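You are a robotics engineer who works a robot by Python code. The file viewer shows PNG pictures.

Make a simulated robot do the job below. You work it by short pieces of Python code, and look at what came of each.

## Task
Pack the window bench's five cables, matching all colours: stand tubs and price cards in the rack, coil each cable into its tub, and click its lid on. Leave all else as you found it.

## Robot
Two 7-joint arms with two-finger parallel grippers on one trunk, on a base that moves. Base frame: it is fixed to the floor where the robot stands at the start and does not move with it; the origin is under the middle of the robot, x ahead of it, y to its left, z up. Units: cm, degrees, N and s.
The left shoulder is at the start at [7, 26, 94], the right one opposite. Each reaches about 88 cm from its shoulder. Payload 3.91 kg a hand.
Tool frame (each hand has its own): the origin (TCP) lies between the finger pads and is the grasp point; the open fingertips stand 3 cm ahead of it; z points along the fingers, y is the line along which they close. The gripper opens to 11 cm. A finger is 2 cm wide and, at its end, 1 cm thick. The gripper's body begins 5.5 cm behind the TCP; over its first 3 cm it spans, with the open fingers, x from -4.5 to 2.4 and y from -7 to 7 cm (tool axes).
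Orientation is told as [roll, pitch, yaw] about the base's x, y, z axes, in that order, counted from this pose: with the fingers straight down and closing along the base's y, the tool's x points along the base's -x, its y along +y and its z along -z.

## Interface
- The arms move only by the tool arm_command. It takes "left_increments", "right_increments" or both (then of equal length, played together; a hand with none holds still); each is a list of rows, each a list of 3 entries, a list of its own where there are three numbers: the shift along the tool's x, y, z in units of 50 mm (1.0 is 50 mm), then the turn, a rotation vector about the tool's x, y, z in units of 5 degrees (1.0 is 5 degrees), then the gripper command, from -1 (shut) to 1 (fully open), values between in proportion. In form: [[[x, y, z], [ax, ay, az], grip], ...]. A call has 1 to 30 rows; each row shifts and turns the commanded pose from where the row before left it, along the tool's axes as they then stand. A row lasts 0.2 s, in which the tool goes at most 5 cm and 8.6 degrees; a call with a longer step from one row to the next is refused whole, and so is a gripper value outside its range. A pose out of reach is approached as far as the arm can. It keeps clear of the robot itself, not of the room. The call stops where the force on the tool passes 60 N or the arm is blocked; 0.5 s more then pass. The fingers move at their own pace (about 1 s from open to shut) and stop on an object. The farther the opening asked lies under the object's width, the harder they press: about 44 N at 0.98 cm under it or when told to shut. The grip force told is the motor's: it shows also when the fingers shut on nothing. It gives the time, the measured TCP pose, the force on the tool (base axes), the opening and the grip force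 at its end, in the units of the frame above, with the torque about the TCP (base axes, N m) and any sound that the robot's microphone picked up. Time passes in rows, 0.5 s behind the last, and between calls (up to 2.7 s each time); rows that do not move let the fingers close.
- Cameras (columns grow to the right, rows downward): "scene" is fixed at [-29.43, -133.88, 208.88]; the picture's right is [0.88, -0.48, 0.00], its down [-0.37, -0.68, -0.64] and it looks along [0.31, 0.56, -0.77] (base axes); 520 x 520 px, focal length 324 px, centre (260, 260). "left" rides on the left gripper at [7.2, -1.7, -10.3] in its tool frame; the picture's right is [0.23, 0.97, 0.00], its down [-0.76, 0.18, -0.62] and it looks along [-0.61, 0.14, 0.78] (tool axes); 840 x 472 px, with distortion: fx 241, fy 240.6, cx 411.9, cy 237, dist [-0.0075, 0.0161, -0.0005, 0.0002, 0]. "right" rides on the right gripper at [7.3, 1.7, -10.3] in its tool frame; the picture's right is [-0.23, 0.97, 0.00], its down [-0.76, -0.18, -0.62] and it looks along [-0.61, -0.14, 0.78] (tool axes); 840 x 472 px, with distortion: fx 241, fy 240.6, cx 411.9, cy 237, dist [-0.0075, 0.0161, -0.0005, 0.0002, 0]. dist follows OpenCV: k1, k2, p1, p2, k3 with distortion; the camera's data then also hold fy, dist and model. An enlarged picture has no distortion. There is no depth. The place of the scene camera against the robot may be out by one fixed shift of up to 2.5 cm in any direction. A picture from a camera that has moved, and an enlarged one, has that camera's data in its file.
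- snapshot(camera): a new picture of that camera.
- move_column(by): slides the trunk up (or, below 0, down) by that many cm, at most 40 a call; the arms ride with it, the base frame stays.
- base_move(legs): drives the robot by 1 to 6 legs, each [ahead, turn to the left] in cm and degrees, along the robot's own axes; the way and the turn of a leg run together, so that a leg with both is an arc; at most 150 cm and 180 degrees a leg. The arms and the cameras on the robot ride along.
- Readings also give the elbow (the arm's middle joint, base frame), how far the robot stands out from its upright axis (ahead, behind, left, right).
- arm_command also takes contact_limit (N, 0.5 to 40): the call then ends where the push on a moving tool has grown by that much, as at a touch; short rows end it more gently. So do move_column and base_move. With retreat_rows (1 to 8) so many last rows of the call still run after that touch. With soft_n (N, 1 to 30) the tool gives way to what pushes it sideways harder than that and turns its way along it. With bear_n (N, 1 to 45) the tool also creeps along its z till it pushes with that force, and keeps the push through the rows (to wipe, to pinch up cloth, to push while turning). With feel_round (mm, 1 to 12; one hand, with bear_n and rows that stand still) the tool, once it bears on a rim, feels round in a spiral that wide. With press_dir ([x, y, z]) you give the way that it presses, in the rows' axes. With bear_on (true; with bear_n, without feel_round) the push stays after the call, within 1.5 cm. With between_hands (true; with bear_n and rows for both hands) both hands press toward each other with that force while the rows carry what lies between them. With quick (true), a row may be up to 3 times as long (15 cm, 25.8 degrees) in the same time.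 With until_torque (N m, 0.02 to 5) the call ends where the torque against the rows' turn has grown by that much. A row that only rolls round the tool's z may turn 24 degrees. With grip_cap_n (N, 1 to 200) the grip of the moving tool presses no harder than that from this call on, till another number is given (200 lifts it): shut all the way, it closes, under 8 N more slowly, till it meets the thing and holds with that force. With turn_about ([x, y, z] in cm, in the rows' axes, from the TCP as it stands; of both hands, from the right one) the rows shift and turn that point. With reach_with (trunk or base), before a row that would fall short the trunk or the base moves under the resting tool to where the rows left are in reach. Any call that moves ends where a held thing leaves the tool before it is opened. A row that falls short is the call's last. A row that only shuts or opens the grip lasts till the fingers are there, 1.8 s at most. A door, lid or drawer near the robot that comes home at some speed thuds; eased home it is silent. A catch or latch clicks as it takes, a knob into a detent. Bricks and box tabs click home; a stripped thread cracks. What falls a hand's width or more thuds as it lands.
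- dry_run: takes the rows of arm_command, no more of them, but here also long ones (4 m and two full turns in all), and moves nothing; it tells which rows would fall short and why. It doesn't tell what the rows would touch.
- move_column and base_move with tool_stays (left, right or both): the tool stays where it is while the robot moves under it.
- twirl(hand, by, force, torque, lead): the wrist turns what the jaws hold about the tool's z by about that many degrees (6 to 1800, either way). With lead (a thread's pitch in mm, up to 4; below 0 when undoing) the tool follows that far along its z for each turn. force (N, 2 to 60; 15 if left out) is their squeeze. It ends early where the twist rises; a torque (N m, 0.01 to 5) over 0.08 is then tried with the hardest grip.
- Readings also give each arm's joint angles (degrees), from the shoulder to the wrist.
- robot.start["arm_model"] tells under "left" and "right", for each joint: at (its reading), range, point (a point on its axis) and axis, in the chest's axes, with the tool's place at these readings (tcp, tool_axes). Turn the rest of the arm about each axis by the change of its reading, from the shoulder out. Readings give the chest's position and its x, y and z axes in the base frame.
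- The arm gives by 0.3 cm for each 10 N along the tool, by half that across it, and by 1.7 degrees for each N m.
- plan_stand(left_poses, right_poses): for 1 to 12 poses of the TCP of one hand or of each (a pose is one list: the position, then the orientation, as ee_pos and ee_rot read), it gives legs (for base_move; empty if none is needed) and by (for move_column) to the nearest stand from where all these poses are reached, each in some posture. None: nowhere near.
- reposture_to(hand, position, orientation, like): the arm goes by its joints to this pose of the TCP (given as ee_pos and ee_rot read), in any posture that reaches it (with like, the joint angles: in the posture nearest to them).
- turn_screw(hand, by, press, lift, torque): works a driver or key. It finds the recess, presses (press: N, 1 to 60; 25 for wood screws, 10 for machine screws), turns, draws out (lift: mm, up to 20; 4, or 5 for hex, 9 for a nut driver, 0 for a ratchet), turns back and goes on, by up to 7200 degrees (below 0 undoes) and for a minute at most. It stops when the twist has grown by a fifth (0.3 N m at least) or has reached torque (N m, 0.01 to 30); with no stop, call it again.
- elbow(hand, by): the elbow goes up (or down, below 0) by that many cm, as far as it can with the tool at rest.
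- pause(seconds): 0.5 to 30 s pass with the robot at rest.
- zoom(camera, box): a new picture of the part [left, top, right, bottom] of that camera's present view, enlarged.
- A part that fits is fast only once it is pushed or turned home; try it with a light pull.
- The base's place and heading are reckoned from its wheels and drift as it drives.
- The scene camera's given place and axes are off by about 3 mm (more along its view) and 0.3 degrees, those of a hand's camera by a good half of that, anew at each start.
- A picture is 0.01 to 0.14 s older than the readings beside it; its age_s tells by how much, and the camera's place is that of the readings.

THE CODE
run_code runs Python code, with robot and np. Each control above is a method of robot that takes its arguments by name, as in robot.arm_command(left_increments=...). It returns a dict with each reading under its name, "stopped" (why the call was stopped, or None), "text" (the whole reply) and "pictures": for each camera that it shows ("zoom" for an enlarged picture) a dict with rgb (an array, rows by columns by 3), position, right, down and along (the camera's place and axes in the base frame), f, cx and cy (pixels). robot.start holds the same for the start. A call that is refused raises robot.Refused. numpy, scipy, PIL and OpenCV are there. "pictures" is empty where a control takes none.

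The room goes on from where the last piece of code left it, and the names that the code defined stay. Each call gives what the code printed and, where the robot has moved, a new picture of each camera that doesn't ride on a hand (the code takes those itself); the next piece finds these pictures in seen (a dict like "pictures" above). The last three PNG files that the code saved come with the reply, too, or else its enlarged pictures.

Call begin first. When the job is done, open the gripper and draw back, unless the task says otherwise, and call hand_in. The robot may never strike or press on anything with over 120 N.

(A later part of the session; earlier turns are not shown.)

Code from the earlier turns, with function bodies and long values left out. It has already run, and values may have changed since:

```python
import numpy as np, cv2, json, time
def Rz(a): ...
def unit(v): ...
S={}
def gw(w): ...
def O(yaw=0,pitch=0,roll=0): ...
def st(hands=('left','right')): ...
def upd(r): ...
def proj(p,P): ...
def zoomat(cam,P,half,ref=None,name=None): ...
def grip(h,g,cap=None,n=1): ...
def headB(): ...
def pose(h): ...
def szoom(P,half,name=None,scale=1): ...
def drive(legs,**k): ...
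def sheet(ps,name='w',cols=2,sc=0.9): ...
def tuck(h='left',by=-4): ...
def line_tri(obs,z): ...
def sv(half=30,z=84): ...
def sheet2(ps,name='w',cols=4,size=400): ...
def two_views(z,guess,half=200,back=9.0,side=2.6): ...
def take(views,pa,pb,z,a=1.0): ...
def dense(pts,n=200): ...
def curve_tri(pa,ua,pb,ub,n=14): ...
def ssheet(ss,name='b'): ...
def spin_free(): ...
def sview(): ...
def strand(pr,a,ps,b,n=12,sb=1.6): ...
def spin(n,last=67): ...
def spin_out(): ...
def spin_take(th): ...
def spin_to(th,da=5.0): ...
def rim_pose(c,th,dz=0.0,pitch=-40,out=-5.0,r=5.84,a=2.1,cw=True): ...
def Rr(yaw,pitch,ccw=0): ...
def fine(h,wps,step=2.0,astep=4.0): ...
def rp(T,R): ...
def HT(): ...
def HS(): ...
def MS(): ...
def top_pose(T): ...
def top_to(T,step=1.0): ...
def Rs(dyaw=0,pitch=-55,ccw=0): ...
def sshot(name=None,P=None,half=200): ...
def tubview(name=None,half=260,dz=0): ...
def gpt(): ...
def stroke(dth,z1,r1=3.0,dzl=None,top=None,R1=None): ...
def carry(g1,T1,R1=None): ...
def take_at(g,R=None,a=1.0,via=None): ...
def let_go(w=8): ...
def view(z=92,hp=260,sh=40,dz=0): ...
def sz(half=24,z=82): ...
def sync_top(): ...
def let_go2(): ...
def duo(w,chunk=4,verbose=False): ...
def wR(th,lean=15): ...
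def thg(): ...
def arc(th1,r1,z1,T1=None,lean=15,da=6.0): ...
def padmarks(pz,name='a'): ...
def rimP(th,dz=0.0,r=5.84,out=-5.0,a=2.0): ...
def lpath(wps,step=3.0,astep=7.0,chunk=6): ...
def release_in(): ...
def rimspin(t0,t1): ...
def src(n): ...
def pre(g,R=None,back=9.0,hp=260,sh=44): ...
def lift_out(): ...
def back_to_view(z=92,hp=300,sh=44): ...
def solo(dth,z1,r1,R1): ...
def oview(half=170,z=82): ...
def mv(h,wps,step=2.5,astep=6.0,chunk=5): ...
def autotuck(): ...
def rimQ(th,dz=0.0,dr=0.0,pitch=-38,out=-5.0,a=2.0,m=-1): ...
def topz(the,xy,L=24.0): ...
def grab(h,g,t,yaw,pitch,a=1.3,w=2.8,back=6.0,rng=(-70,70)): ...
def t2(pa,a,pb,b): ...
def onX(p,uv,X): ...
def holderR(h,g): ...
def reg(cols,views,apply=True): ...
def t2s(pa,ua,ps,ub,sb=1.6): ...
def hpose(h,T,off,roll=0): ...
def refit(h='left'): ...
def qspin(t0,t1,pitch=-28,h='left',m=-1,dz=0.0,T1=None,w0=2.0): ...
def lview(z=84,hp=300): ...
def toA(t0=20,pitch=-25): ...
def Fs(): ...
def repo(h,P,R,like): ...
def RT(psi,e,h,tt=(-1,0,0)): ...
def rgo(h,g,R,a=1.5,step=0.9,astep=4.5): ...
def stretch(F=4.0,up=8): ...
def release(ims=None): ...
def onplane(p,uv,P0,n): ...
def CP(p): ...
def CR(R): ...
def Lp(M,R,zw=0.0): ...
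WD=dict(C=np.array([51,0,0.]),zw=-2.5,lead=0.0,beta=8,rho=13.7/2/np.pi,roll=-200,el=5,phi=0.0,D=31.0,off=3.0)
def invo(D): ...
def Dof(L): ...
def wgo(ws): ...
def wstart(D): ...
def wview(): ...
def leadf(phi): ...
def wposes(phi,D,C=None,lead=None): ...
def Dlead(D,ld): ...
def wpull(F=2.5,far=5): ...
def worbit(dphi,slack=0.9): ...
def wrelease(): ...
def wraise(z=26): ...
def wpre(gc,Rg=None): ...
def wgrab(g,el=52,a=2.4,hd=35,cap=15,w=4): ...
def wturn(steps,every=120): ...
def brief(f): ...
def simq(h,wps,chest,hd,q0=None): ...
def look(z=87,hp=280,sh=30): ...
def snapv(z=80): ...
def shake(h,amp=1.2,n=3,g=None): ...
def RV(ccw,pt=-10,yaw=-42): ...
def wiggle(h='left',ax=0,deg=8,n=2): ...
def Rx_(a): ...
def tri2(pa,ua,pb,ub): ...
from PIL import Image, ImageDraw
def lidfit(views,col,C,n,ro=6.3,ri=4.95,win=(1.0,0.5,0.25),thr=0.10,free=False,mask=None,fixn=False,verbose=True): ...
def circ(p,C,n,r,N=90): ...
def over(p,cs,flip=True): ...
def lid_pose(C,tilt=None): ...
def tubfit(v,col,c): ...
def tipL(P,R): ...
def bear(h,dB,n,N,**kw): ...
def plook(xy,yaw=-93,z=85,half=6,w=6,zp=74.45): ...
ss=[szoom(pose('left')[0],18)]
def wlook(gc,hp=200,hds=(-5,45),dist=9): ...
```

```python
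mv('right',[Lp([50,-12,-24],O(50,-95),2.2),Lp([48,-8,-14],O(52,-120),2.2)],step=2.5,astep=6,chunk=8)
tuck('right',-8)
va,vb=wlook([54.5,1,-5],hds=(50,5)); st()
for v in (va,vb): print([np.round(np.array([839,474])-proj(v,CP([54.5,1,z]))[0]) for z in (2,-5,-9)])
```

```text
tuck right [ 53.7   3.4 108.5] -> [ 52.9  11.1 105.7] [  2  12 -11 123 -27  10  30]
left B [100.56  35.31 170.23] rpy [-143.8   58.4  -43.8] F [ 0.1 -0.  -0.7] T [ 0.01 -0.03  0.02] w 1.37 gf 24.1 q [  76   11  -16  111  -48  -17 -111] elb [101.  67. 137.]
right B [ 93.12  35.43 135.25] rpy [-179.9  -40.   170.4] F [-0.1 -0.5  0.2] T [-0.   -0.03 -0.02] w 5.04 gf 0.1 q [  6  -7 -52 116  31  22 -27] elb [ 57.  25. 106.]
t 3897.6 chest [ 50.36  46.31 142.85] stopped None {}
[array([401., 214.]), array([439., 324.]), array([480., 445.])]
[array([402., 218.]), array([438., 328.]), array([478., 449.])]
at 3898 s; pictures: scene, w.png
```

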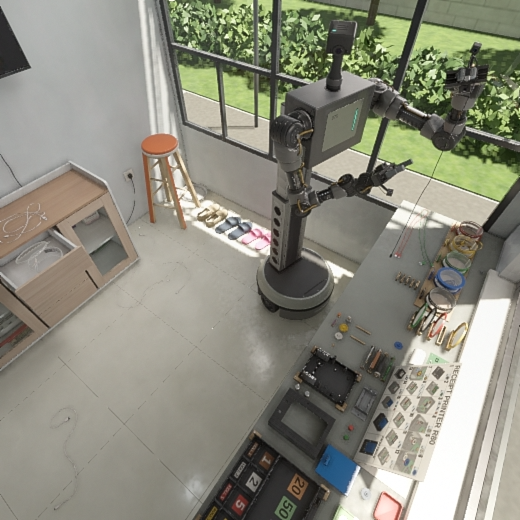

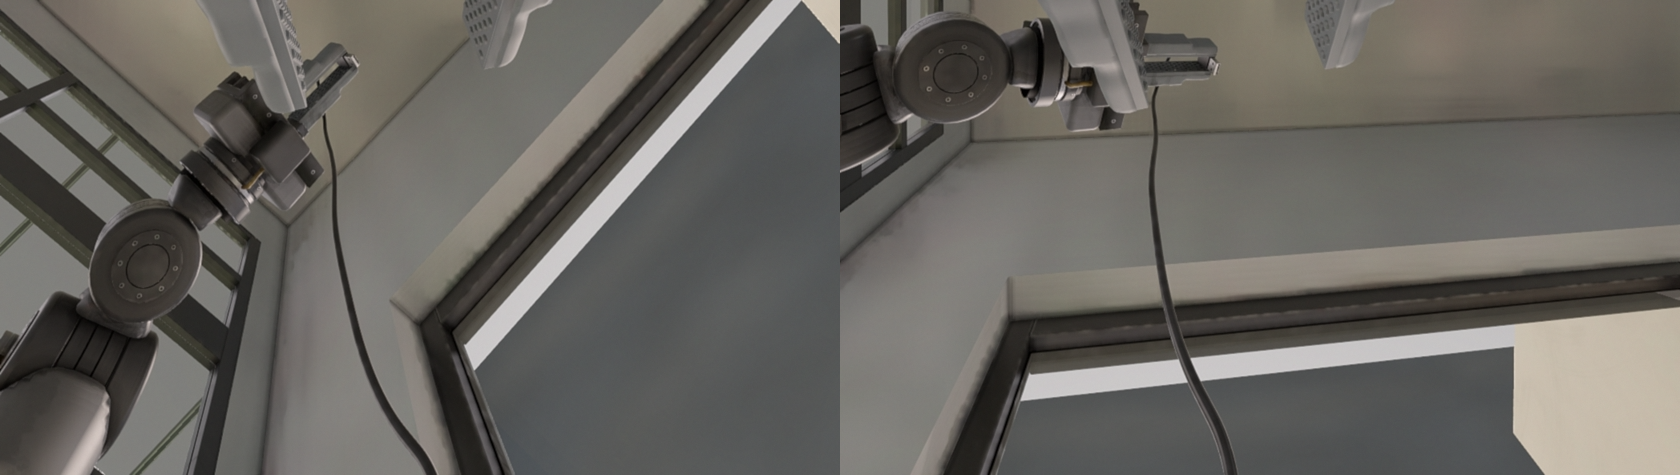

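```python
def cross_z(pa,ua,pb,ub,z):
    A=np.array([onplane(pa,u,[0,0,z],[0,0,1]) for u in ua])[:,:2]; B=np.array([onplane(pb,u,[0,0,z],[0,0,1]) for u in ub])[:,:2]
    for i in range(len(A)-1):
        for j in range(len(B)-1):
            M=np.array([A[i+1]-A[i],B[j]-B[j+1]]).T
            if abs(np.linalg.det(M))<1e-9: continue
            t=np.linalg.solve(M,B[j]-A[i])
            if (t>=-1e-6).all() and (t<=1+1e-6).all(): return np.r_[A[i]+t[0]*(A[i+1]-A[i]),z]
ua=[(333,160),(335,220),(343,270),(355,330),(372,380),(400,430),(430,470)]
ub=[(315,140),(312,200),(318,260),(329,315),(345,365),(375,425),(390,470)]
for z in (142,140,138,136,134): print(cross_z(va,ua,vb,ub,z))
g=cross_z(va,ua,vb,ub,138.5)
wgrab(g,el=55,a=2.2,hd=20,cap=20)
```

```text
[103.73  37.3  142.  ]
[103.87  37.05 140.  ]
[104.09  36.63 138.  ]
[104.25  35.96 136.  ]
None
right B [102.64  36.6  136.74] rpy [ 180.   -35.  -174.4] F [-0.8  0.9 -0.1] T [ 0.01 -0.03 -0.03] w 0.27 gf 22.1 q [ 20  -8 -44  99  23  25  -5] elb [ 67.  23. 109.]
t 3904.9 chest [ 50.37  46.3  142.85] stopped None {}
dist 30.9
at 3905 s; pictures: scene, w.png, b.png
```

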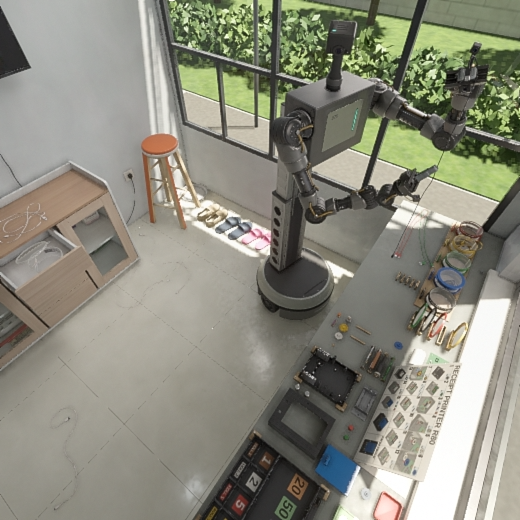

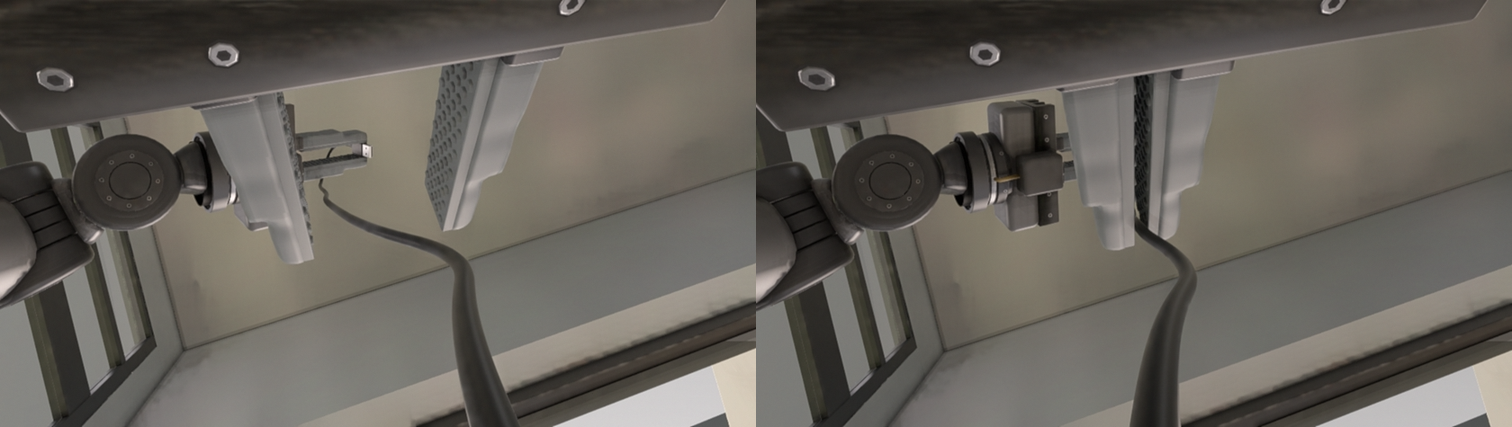

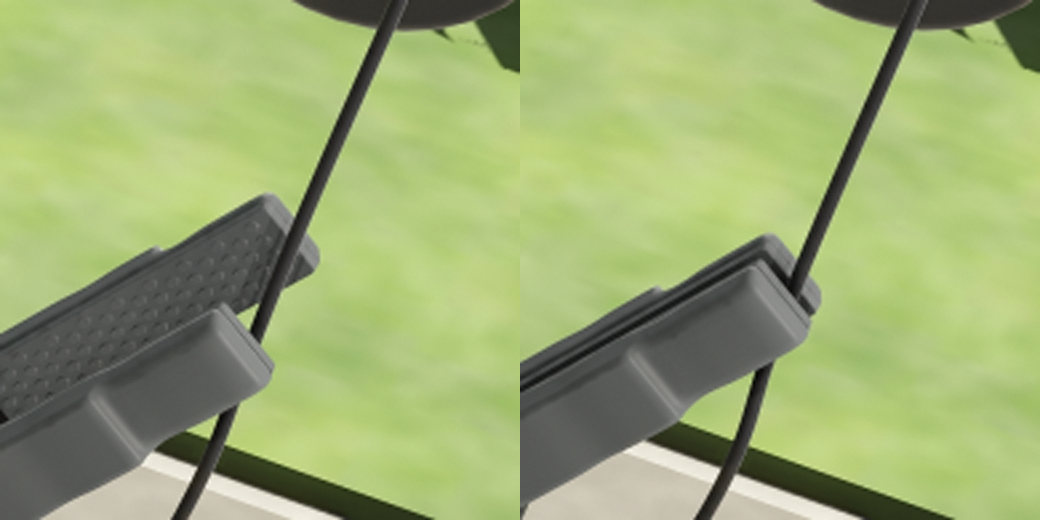

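```python
WD.update(phi=0,rho=15.3/2/np.pi,zw=-2.2,over=7.5,lead=-0.8)
wstart(29)
ok=wpull()
if ok: wturn([60]*6)
```

```text
phi    0  D 29.00 -> 31.68  len 27.94  F 0.4  0.22 1.37
phi   60  D 28.21 -> 29.32  len 25.59  F 2.1  0.25 1.36
phi  120  D 25.85 -> 26.93  len 23.21  F 1.4  0.26 1.37
phi  180  D 23.46 -> 24.37  len 20.66  F 2.1  0.26 1.36
phi  240  D 20.90 -> 21.63  len 17.95  F 1.6  0.26 1.36
phi  300  D 18.16 -> 18.95  len 15.28  F 1.6  0.26 1.36
phi  360  D 15.46 -> 16.11  len 12.47  F 0.8  0.22 1.36
at 3942 s; pictures: scene, b.png, w.png, c.png
```

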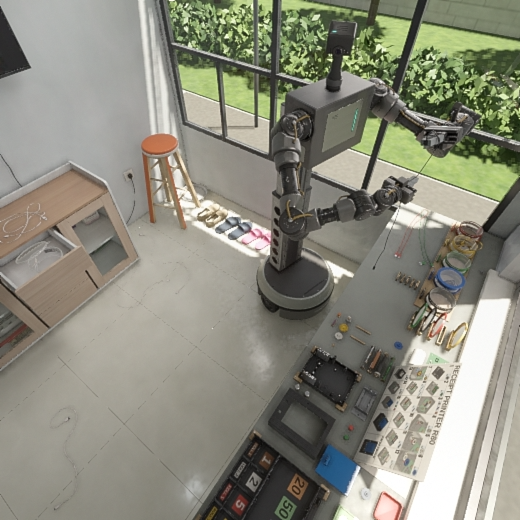

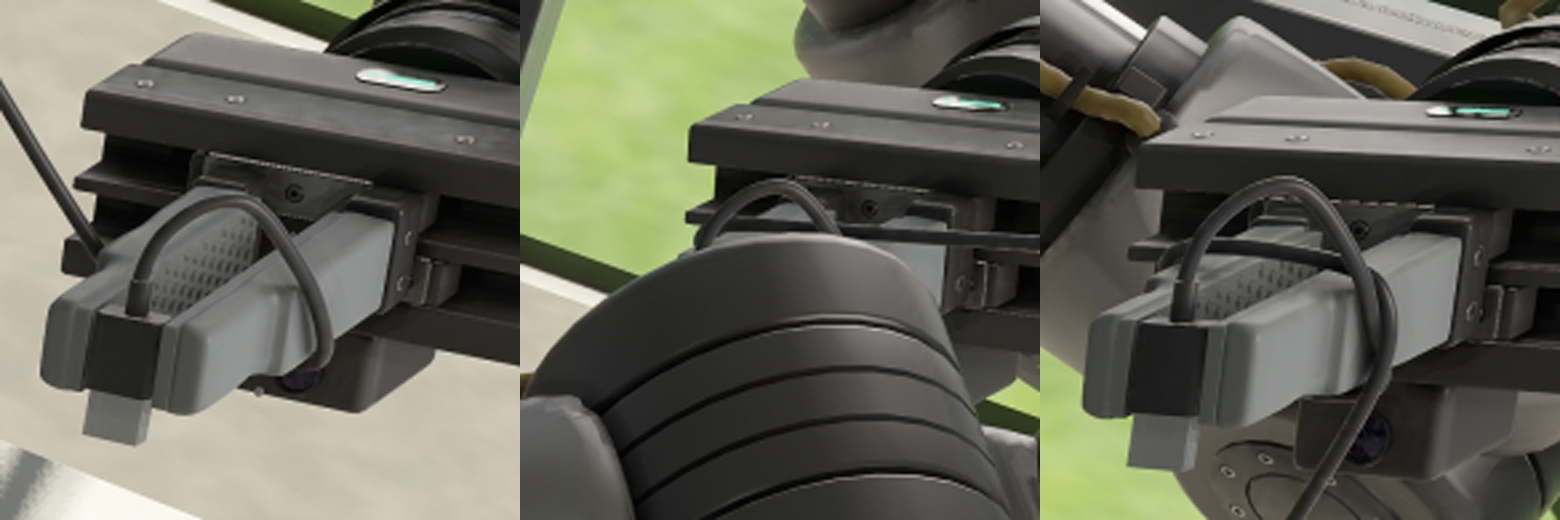

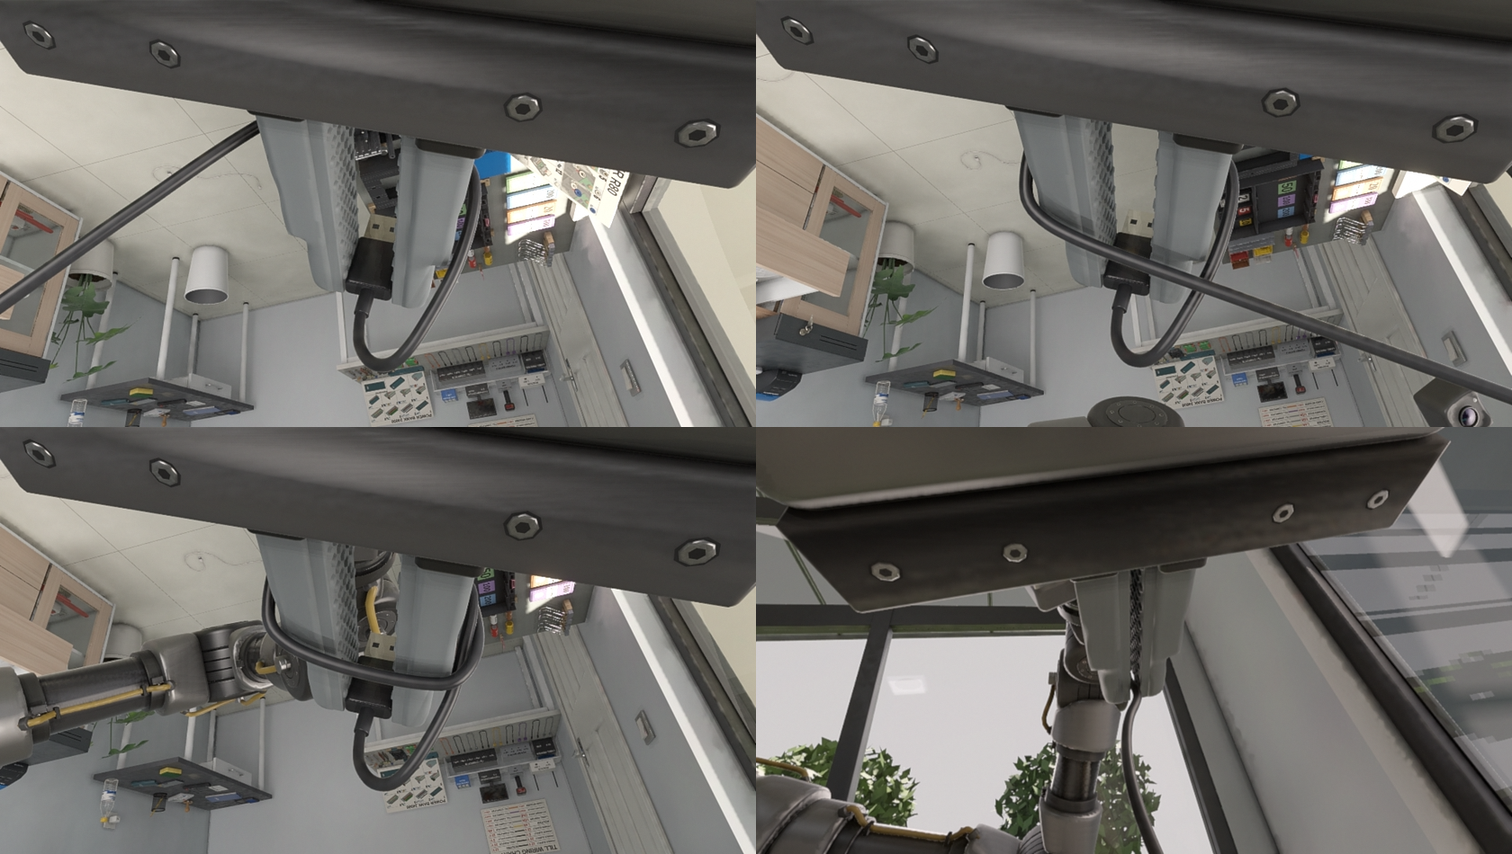

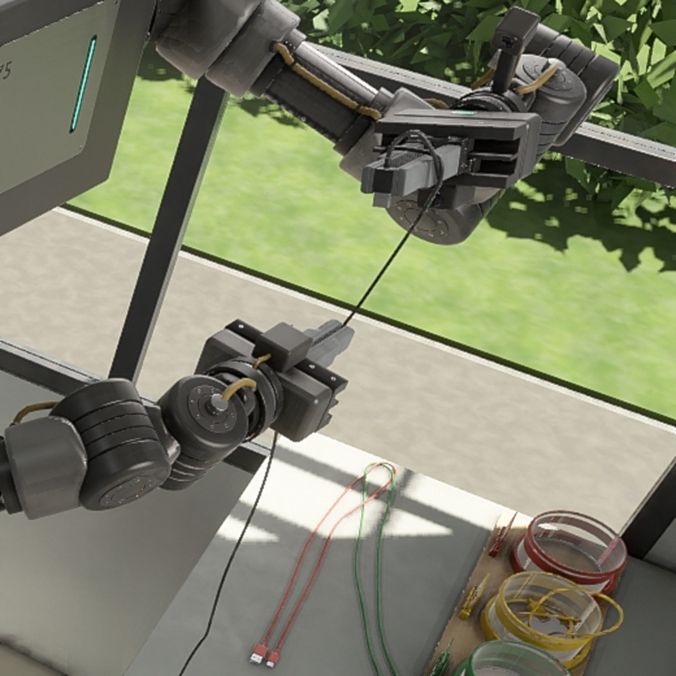

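```python
wturn([60,60,60,60],every=120)
print(WD)
```

```text
phi  420  D 12.61 -> 13.52  len 9.91  F 0.2  0.28 1.36
phi  480  D 9.99 -> 11.57  len 8.00  F 2.7  0.25 1.36
phi  540  D 8.01 -> 9.21  len 5.71  F 0.9  0.25 1.36
phi  600  D 5.54 -> 6.58  len 3.21  F 0.5  0.25 1.37
{'C': array([51.,  0.,  0.]), 'zw': -2.2, 'lead': -0.8, 'beta': 4, 'rho': 2.435070629305999, 'roll': -200, 'el': 5, 'phi': 600, 'D': np.float64(6.5803339419239535), 'off': 3.0, 'over': 7.5}
at 3957 s; pictures: scene, b.png, w.png, c.png
```

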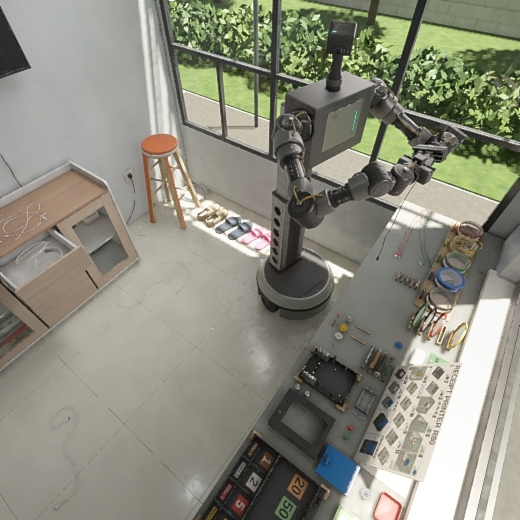

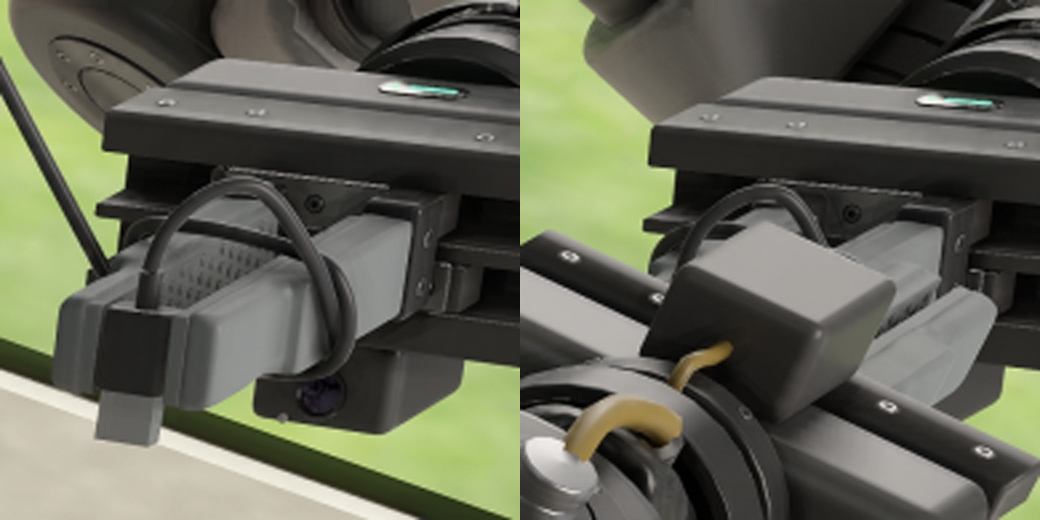

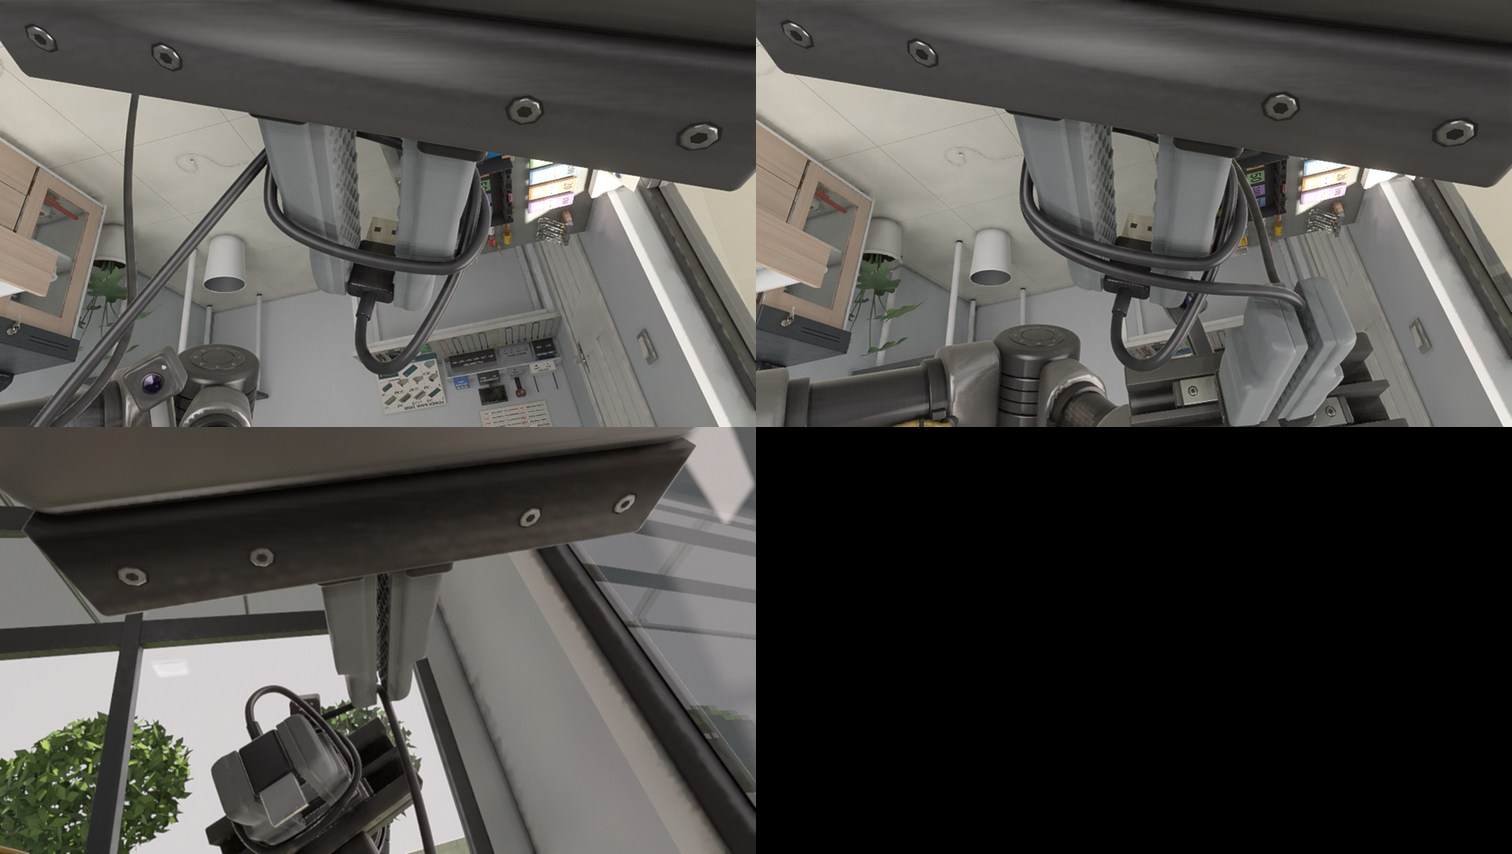

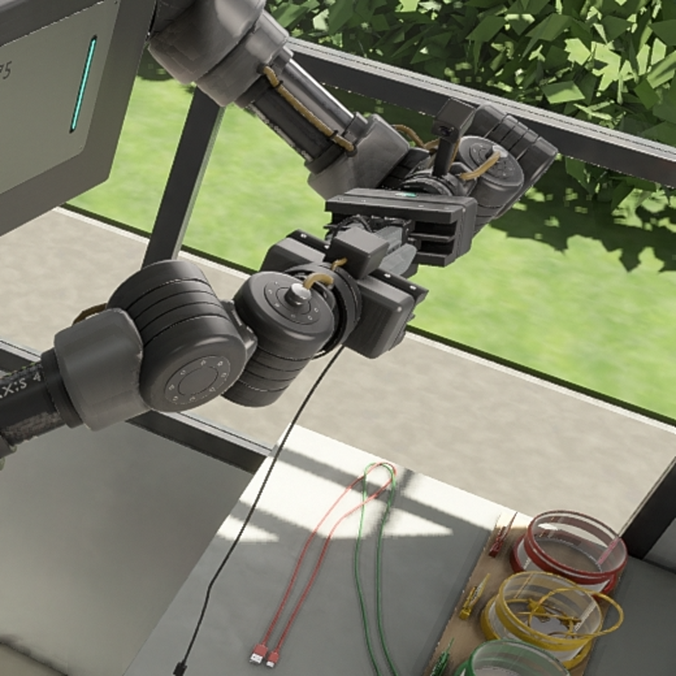

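```python
def wlet():
    grip('right',gw(1.0),n=2)
    p,R=pose('right'); pl,RL=pose('left'); o=p+3*R[:,2]-pl; o=unit(o-(o@RL[:,2])*RL[:,2])
    mv('right',[(p-3.5*R[:,2],R),(p-9*R[:,2]+2*o,R,gw(4))],step=1.2,chunk=10)
def wnext(zl,zg,hds=(50,5)):
    a=zoomat('left',pose('left')[0],200); s=szoom(pose('left')[0],18)
    mv('right',[Lp([50,-14,-12],O(62,-105),2.2)],step=2.5,astep=6,chunk=8)
    wraise(zl)
    mv('right',[Lp([48,-8,zg-4],O(52,-125),2.2)],step=2.5,astep=6,chunk=8)
    vs=wlook([54.5,1,zg],hds=hds); ssheet([s,szoom(CP([54,0,zg]),60)]); Image.fromarray(a['rgb'][::-1,::-1]).save('a.png')
    return vs
worbit(20,slack=0.5)
wlet()
va,vb=wnext(27,-9); st()
```

```text
left B [100.49  31.22 170.24] rpy [-127.9   65.2  -39.6] F [0.7 0.4 0.1] T [-0.04 -0.01  0.02] w 1.37 gf 24.1 q [  86   15  -28   99  -46   -1 -106] elb [101.  69. 143.]
right B [ 93.09  35.36 131.04] rpy [-180.   -40.   170.5] F [ 0.9  0.3 -0.6] T [-0.01  0.02  0.  ] w 5.06 gf 0.0 q [  1  -7 -47 111  26  30 -24] elb [ 55.  26. 106.]
t 3977.7 chest [ 50.23  46.33 142.92] stopped None {}
at 3978 s; pictures: scene, w.png, b.png, a.png
```

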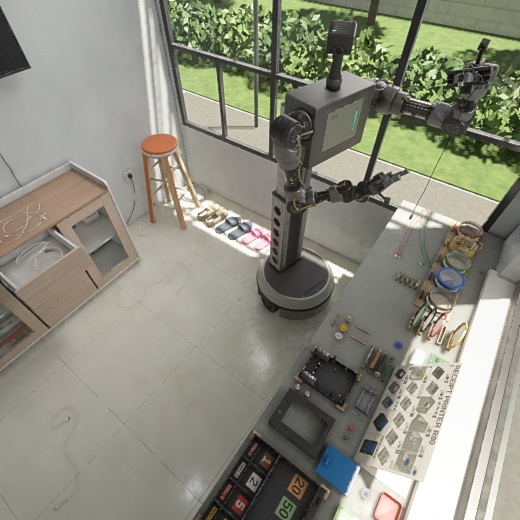

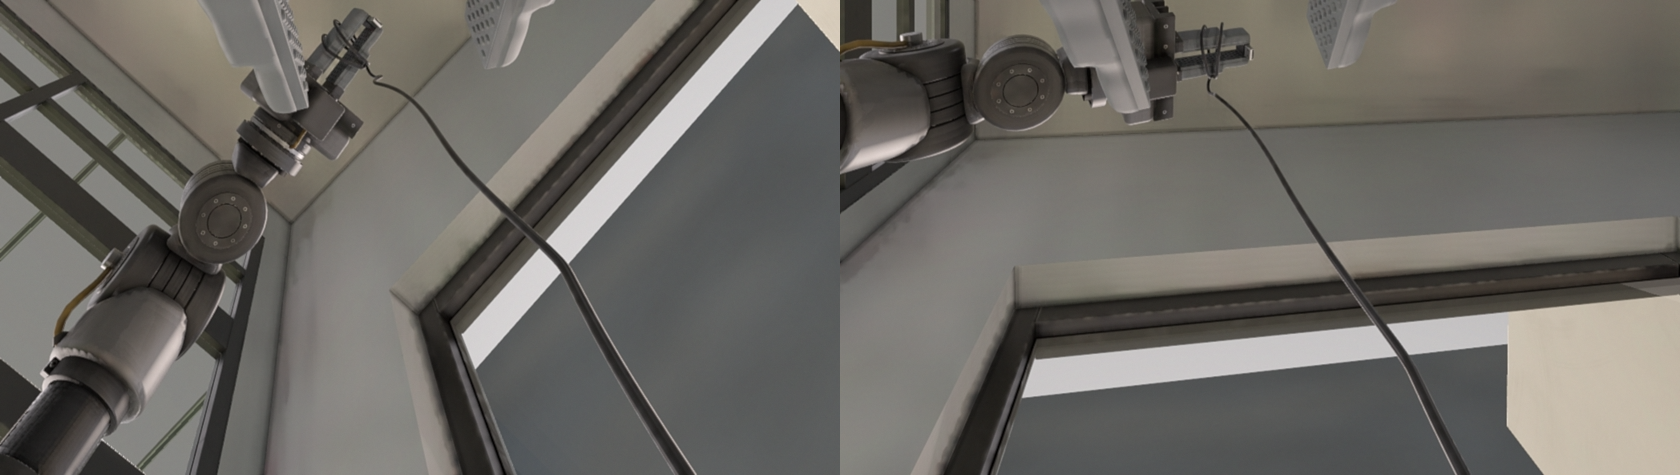

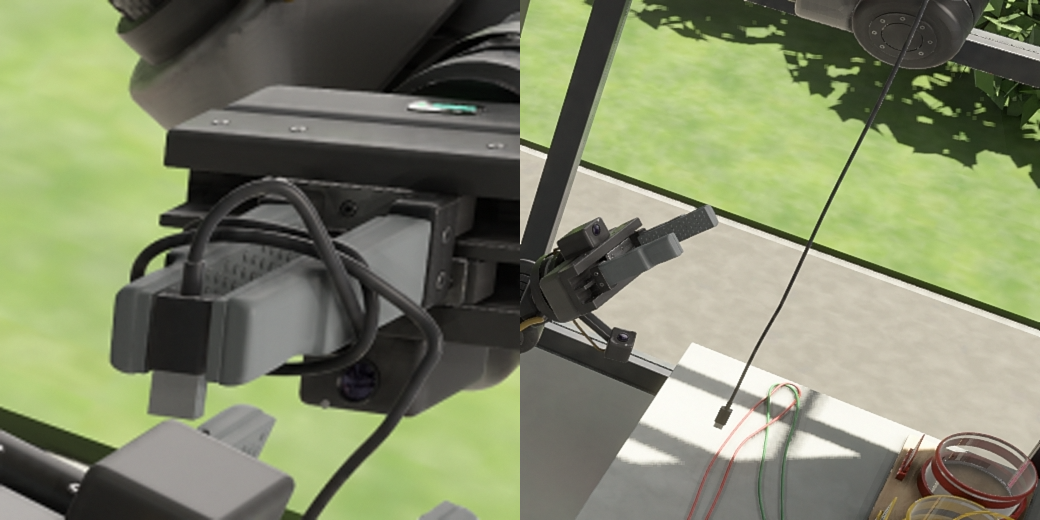

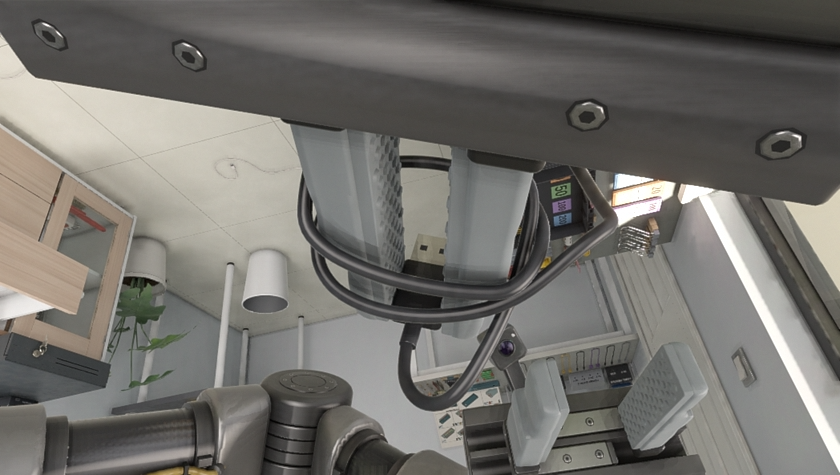

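```python
ua=[(435,128),(470,175),(520,225),(565,268),(600,340),(645,405),(690,472)]
ub=[(410,130),(450,200),(490,260),(530,315),(565,362),(595,420),(622,472)]
for z in (140,138,136,134,132): print(cross_z(va,ua,vb,ub,z))
g=cross_z(va,ua,vb,ub,135.3)
wgrab(g,el=55,a=1.9,hd=20,cap=20)
if 0.15<S['right_gripper_width']<0.4:
    WD['phi']=720; wstart(32); ok=wpull()
    if ok: wturn([60]*6)
```

```text
[104.78  30.22 140.  ]
[104.81  30.07 138.  ]
[104.8   29.93 136.  ]
[104.8   29.75 134.  ]
[104.71  29.86 132.  ]
right B [103.8   29.68 133.74] rpy [ 180.   -35.  -174.5] F [-0.4 -0.4  0.3] T [-0.02  0.    0.02] w 0.26 gf 21.1 q [ 19  -3 -36  98  18  29   2] elb [ 65.  19. 108.]
t 3985.1 chest [ 50.37  46.29 142.7 ] stopped None {}
dist 34.8
phi  720  D 32.00 -> 36.64  len 32.90  F 1.7  0.25 1.36
phi  780  D 33.19 -> 33.74  len 30.01  F 2.3  0.28 1.36
phi  840  D 30.28 -> 30.81  len 27.08  F 1.8  0.28 1.36
phi  900  D 27.34 -> 28.02  len 24.30  F 0.5  0.26 1.36
phi  960  D 24.56 -> 25.91  len 22.20  F 2.7  0.25 1.36
phi 1020  D 22.44 -> 23.45  len 19.76  F 0.4  0.25 1.36
phi 1080  D 19.98 -> 21.37  len 17.69  F 0.9  0.26 1.36
at 4026 s; pictures: scene, b.png, w.png, c.png
```

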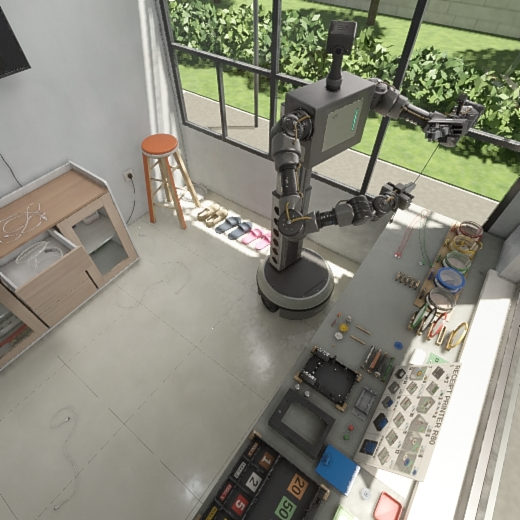

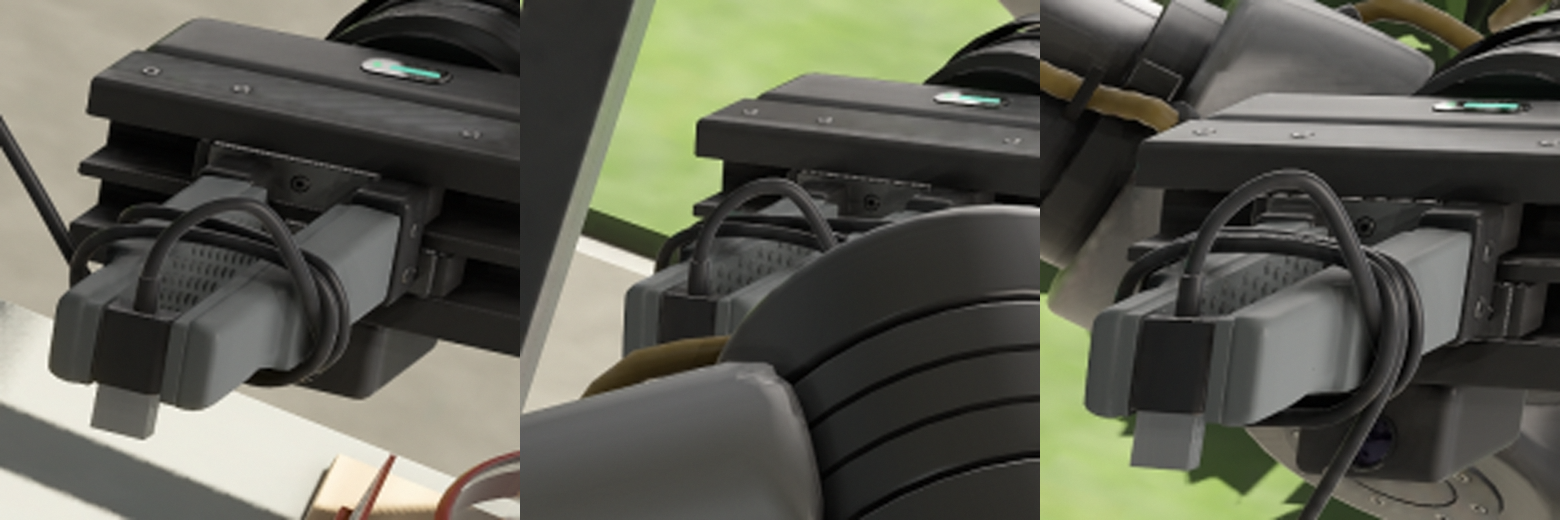

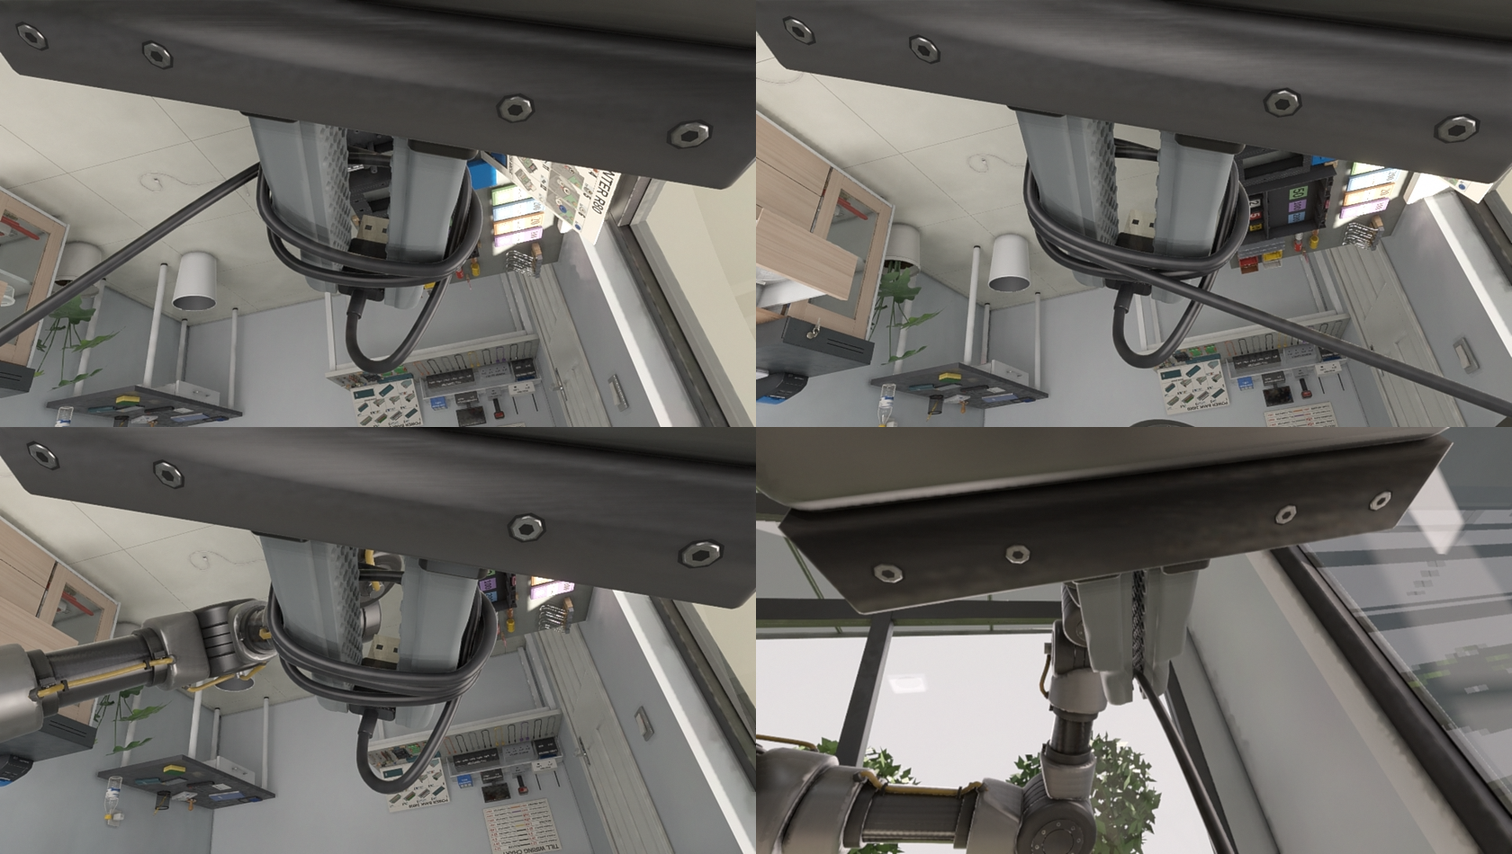

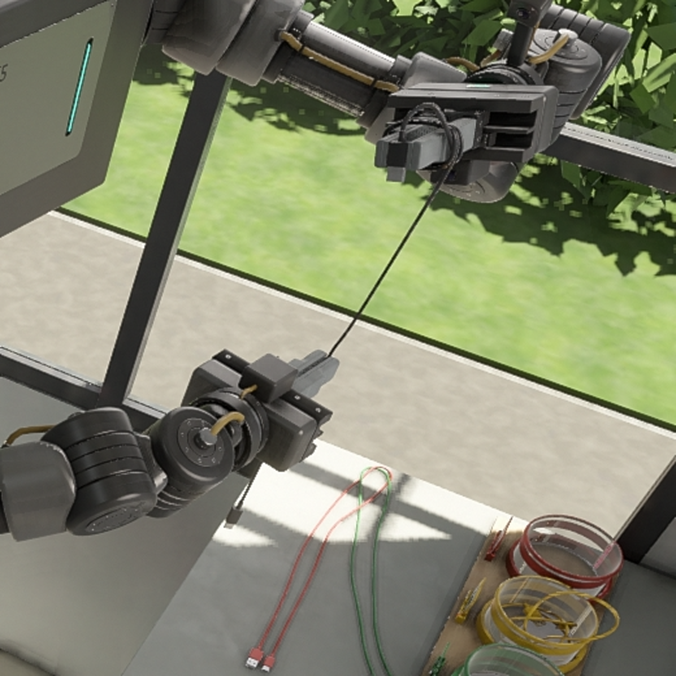

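```python
WD['lead']=-1.4; WD['over']=8.0
wturn([60]*5+[40],every=1000)
wlet()
va,vb=wnext(14,-9); st()
```

```text
phi 1140  D 17.89 -> 18.28  len 14.62  F 2.4  0.26 1.36
phi 1200  D 14.79 -> 15.51  len 11.88  F 1.6  0.26 1.36
phi 1260  D 12.00 -> 12.91  len 9.31  F 1.0  0.25 1.36
phi 1320  D 9.37 -> 10.71  len 7.16  F 1.5  0.27 1.36
phi 1380  D 7.11 -> 7.55  len 4.12  F 0.9  0.27 1.36
phi 1420  D 4.70 -> 5.64  len 2.35  F 0.8  0.25 1.36
Traceback (most recent call last):
  File "code486", line 2, in <module>
    wturn([60]*5+[40],every=1000)
    ~~~~~^^^^^^^^^^^^^^^^^^^^^^^^
  File "code417", line 7, in wturn
    ssheet(ss[-3:]); sheet(ims[-3:]+[zoomat('right',pose('right')[0],260)]); szoom(CP(WD['C']-[0,0,10]),80,'c',1.3)
    ~~~~~~^^^^^^^^^
ValueError: cannot write empty image
at 4045 s; pictures: scene
```

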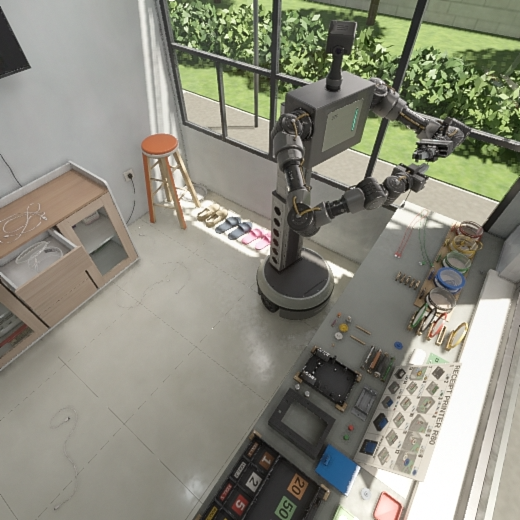

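```python
def wsteps(steps):
    for d_ in steps:
        worbit(d_)
        if not wpull(): return False
    return True
wlet()
va,vb=wnext(16,-5); st()
```

```text
left B [100.65  31.13 159.38] rpy [-128.2   65.2  -40. ] F [ 0.3 -0.3  0.2] T [ 0.01 -0.02 -0.01] w 1.36 gf 24.0 q [  74   22  -38  109  -32    0 -111] elb [100.  73. 136.]
right B [ 93.23  35.37 135.23] rpy [-180.   -40.   170.6] F [0.3 0.3 0.4] T [-0.04 -0.04  0.02] w 5.02 gf 0.0 q [  6  -7 -51 116  30  22 -27] elb [ 57.  25. 106.]
t 4061.9 chest [ 50.43  46.29 142.84] stopped None {}
at 4062 s; pictures: scene, w.png, b.png, a.png
```

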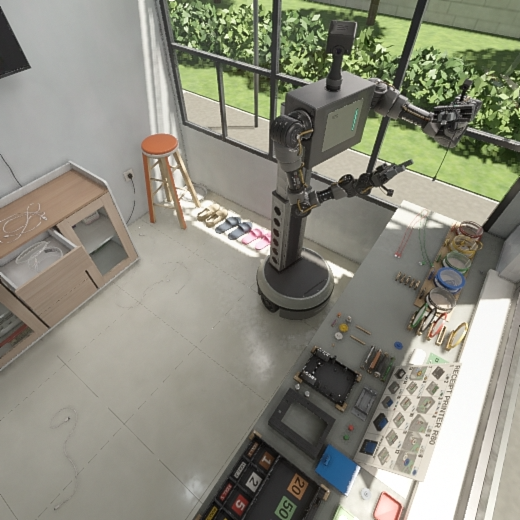

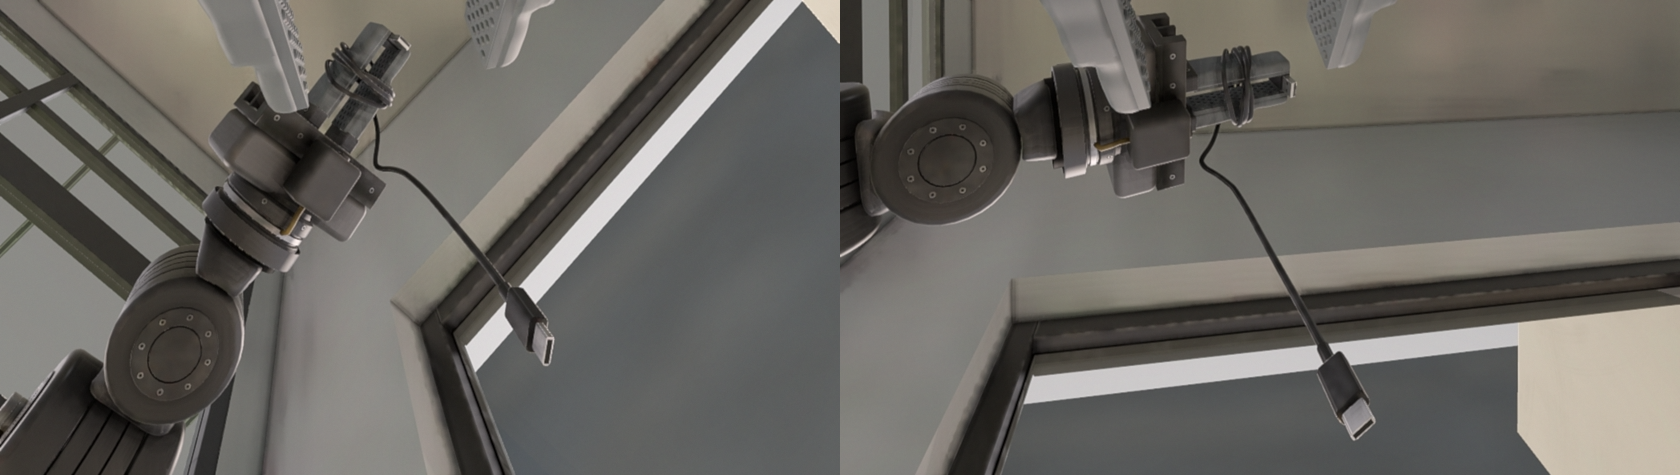

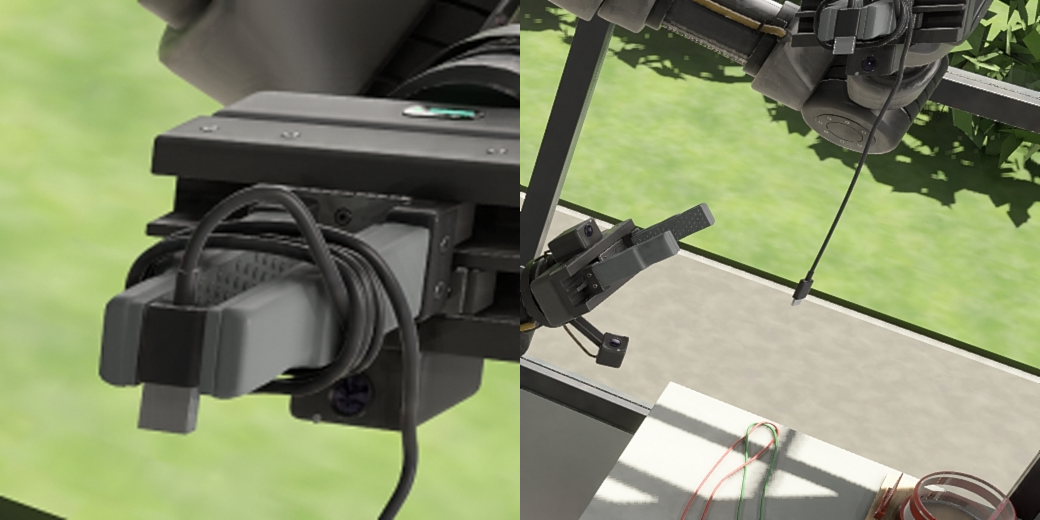

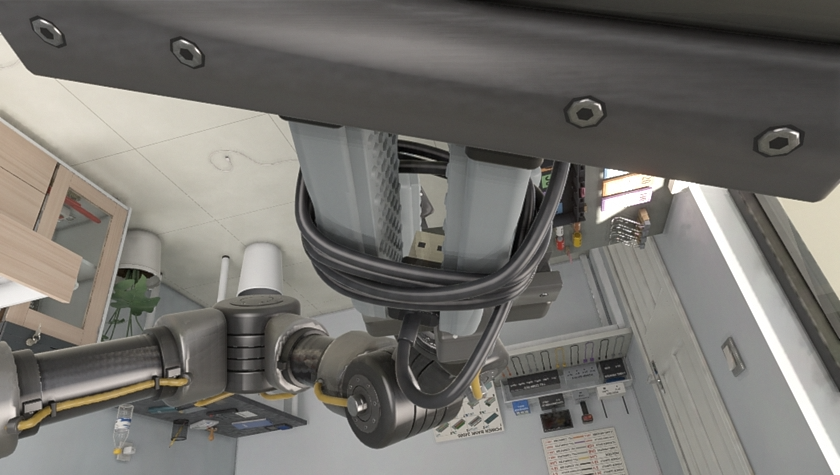

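```python
def plug_grab(va,vb,ca,cb,e1,e2,view=1,el=66):
    g,gap=tri2(va,ca,vb,cb); v=(va,vb)[view]
    A_=onplane(v,e1,g-[0,0,1.5],[0,0,1]); B_=onplane(v,e2,g-[0,0,1.5],[0,0,1]); wd=np.degrees(np.arctan2(*(B_-A_)[1::-1]))-headB()
    hd=(wd+90)%180-90      # heading (chest) along the plug's width: closes on its flats
    if hd<-25: hd+=90
    hd=float(np.clip(hd,-15,65)); print(g,round(gap,2),'width dir',round(wd),'hd',hd)
    u=Rz(hd+headB())@np.array([1.0,0,0]); R=CR(O(hd,-90-el))
    mv('right',[(g-8*u-2*R[:,2],R)],step=2.5,astep=6,chunk=8)
    wgrab(g,el=el,a=1.3,hd=hd,cap=25); return g
g=plug_grab(va,vb,(525,315),(503,385),(533,420),(514,438))
```

```text
[105.53  31.61 137.82] 0.11 width dir 68 hd 65.0
right B [105.19  31.21 136.64] rpy [-180.   -24.  -129.4] F [-0.  -0.7 -0.3] T [ 0.03 -0.   -0.01] w 0.55 gf 26.7 q [ 31   2 -37  85   8  50  43] elb [ 71.  15. 112.]
t 4070.6 chest [ 50.4   46.31 142.85] stopped None {}
dist 21.6
at 4071 s; pictures: scene, w.png, b.png
```

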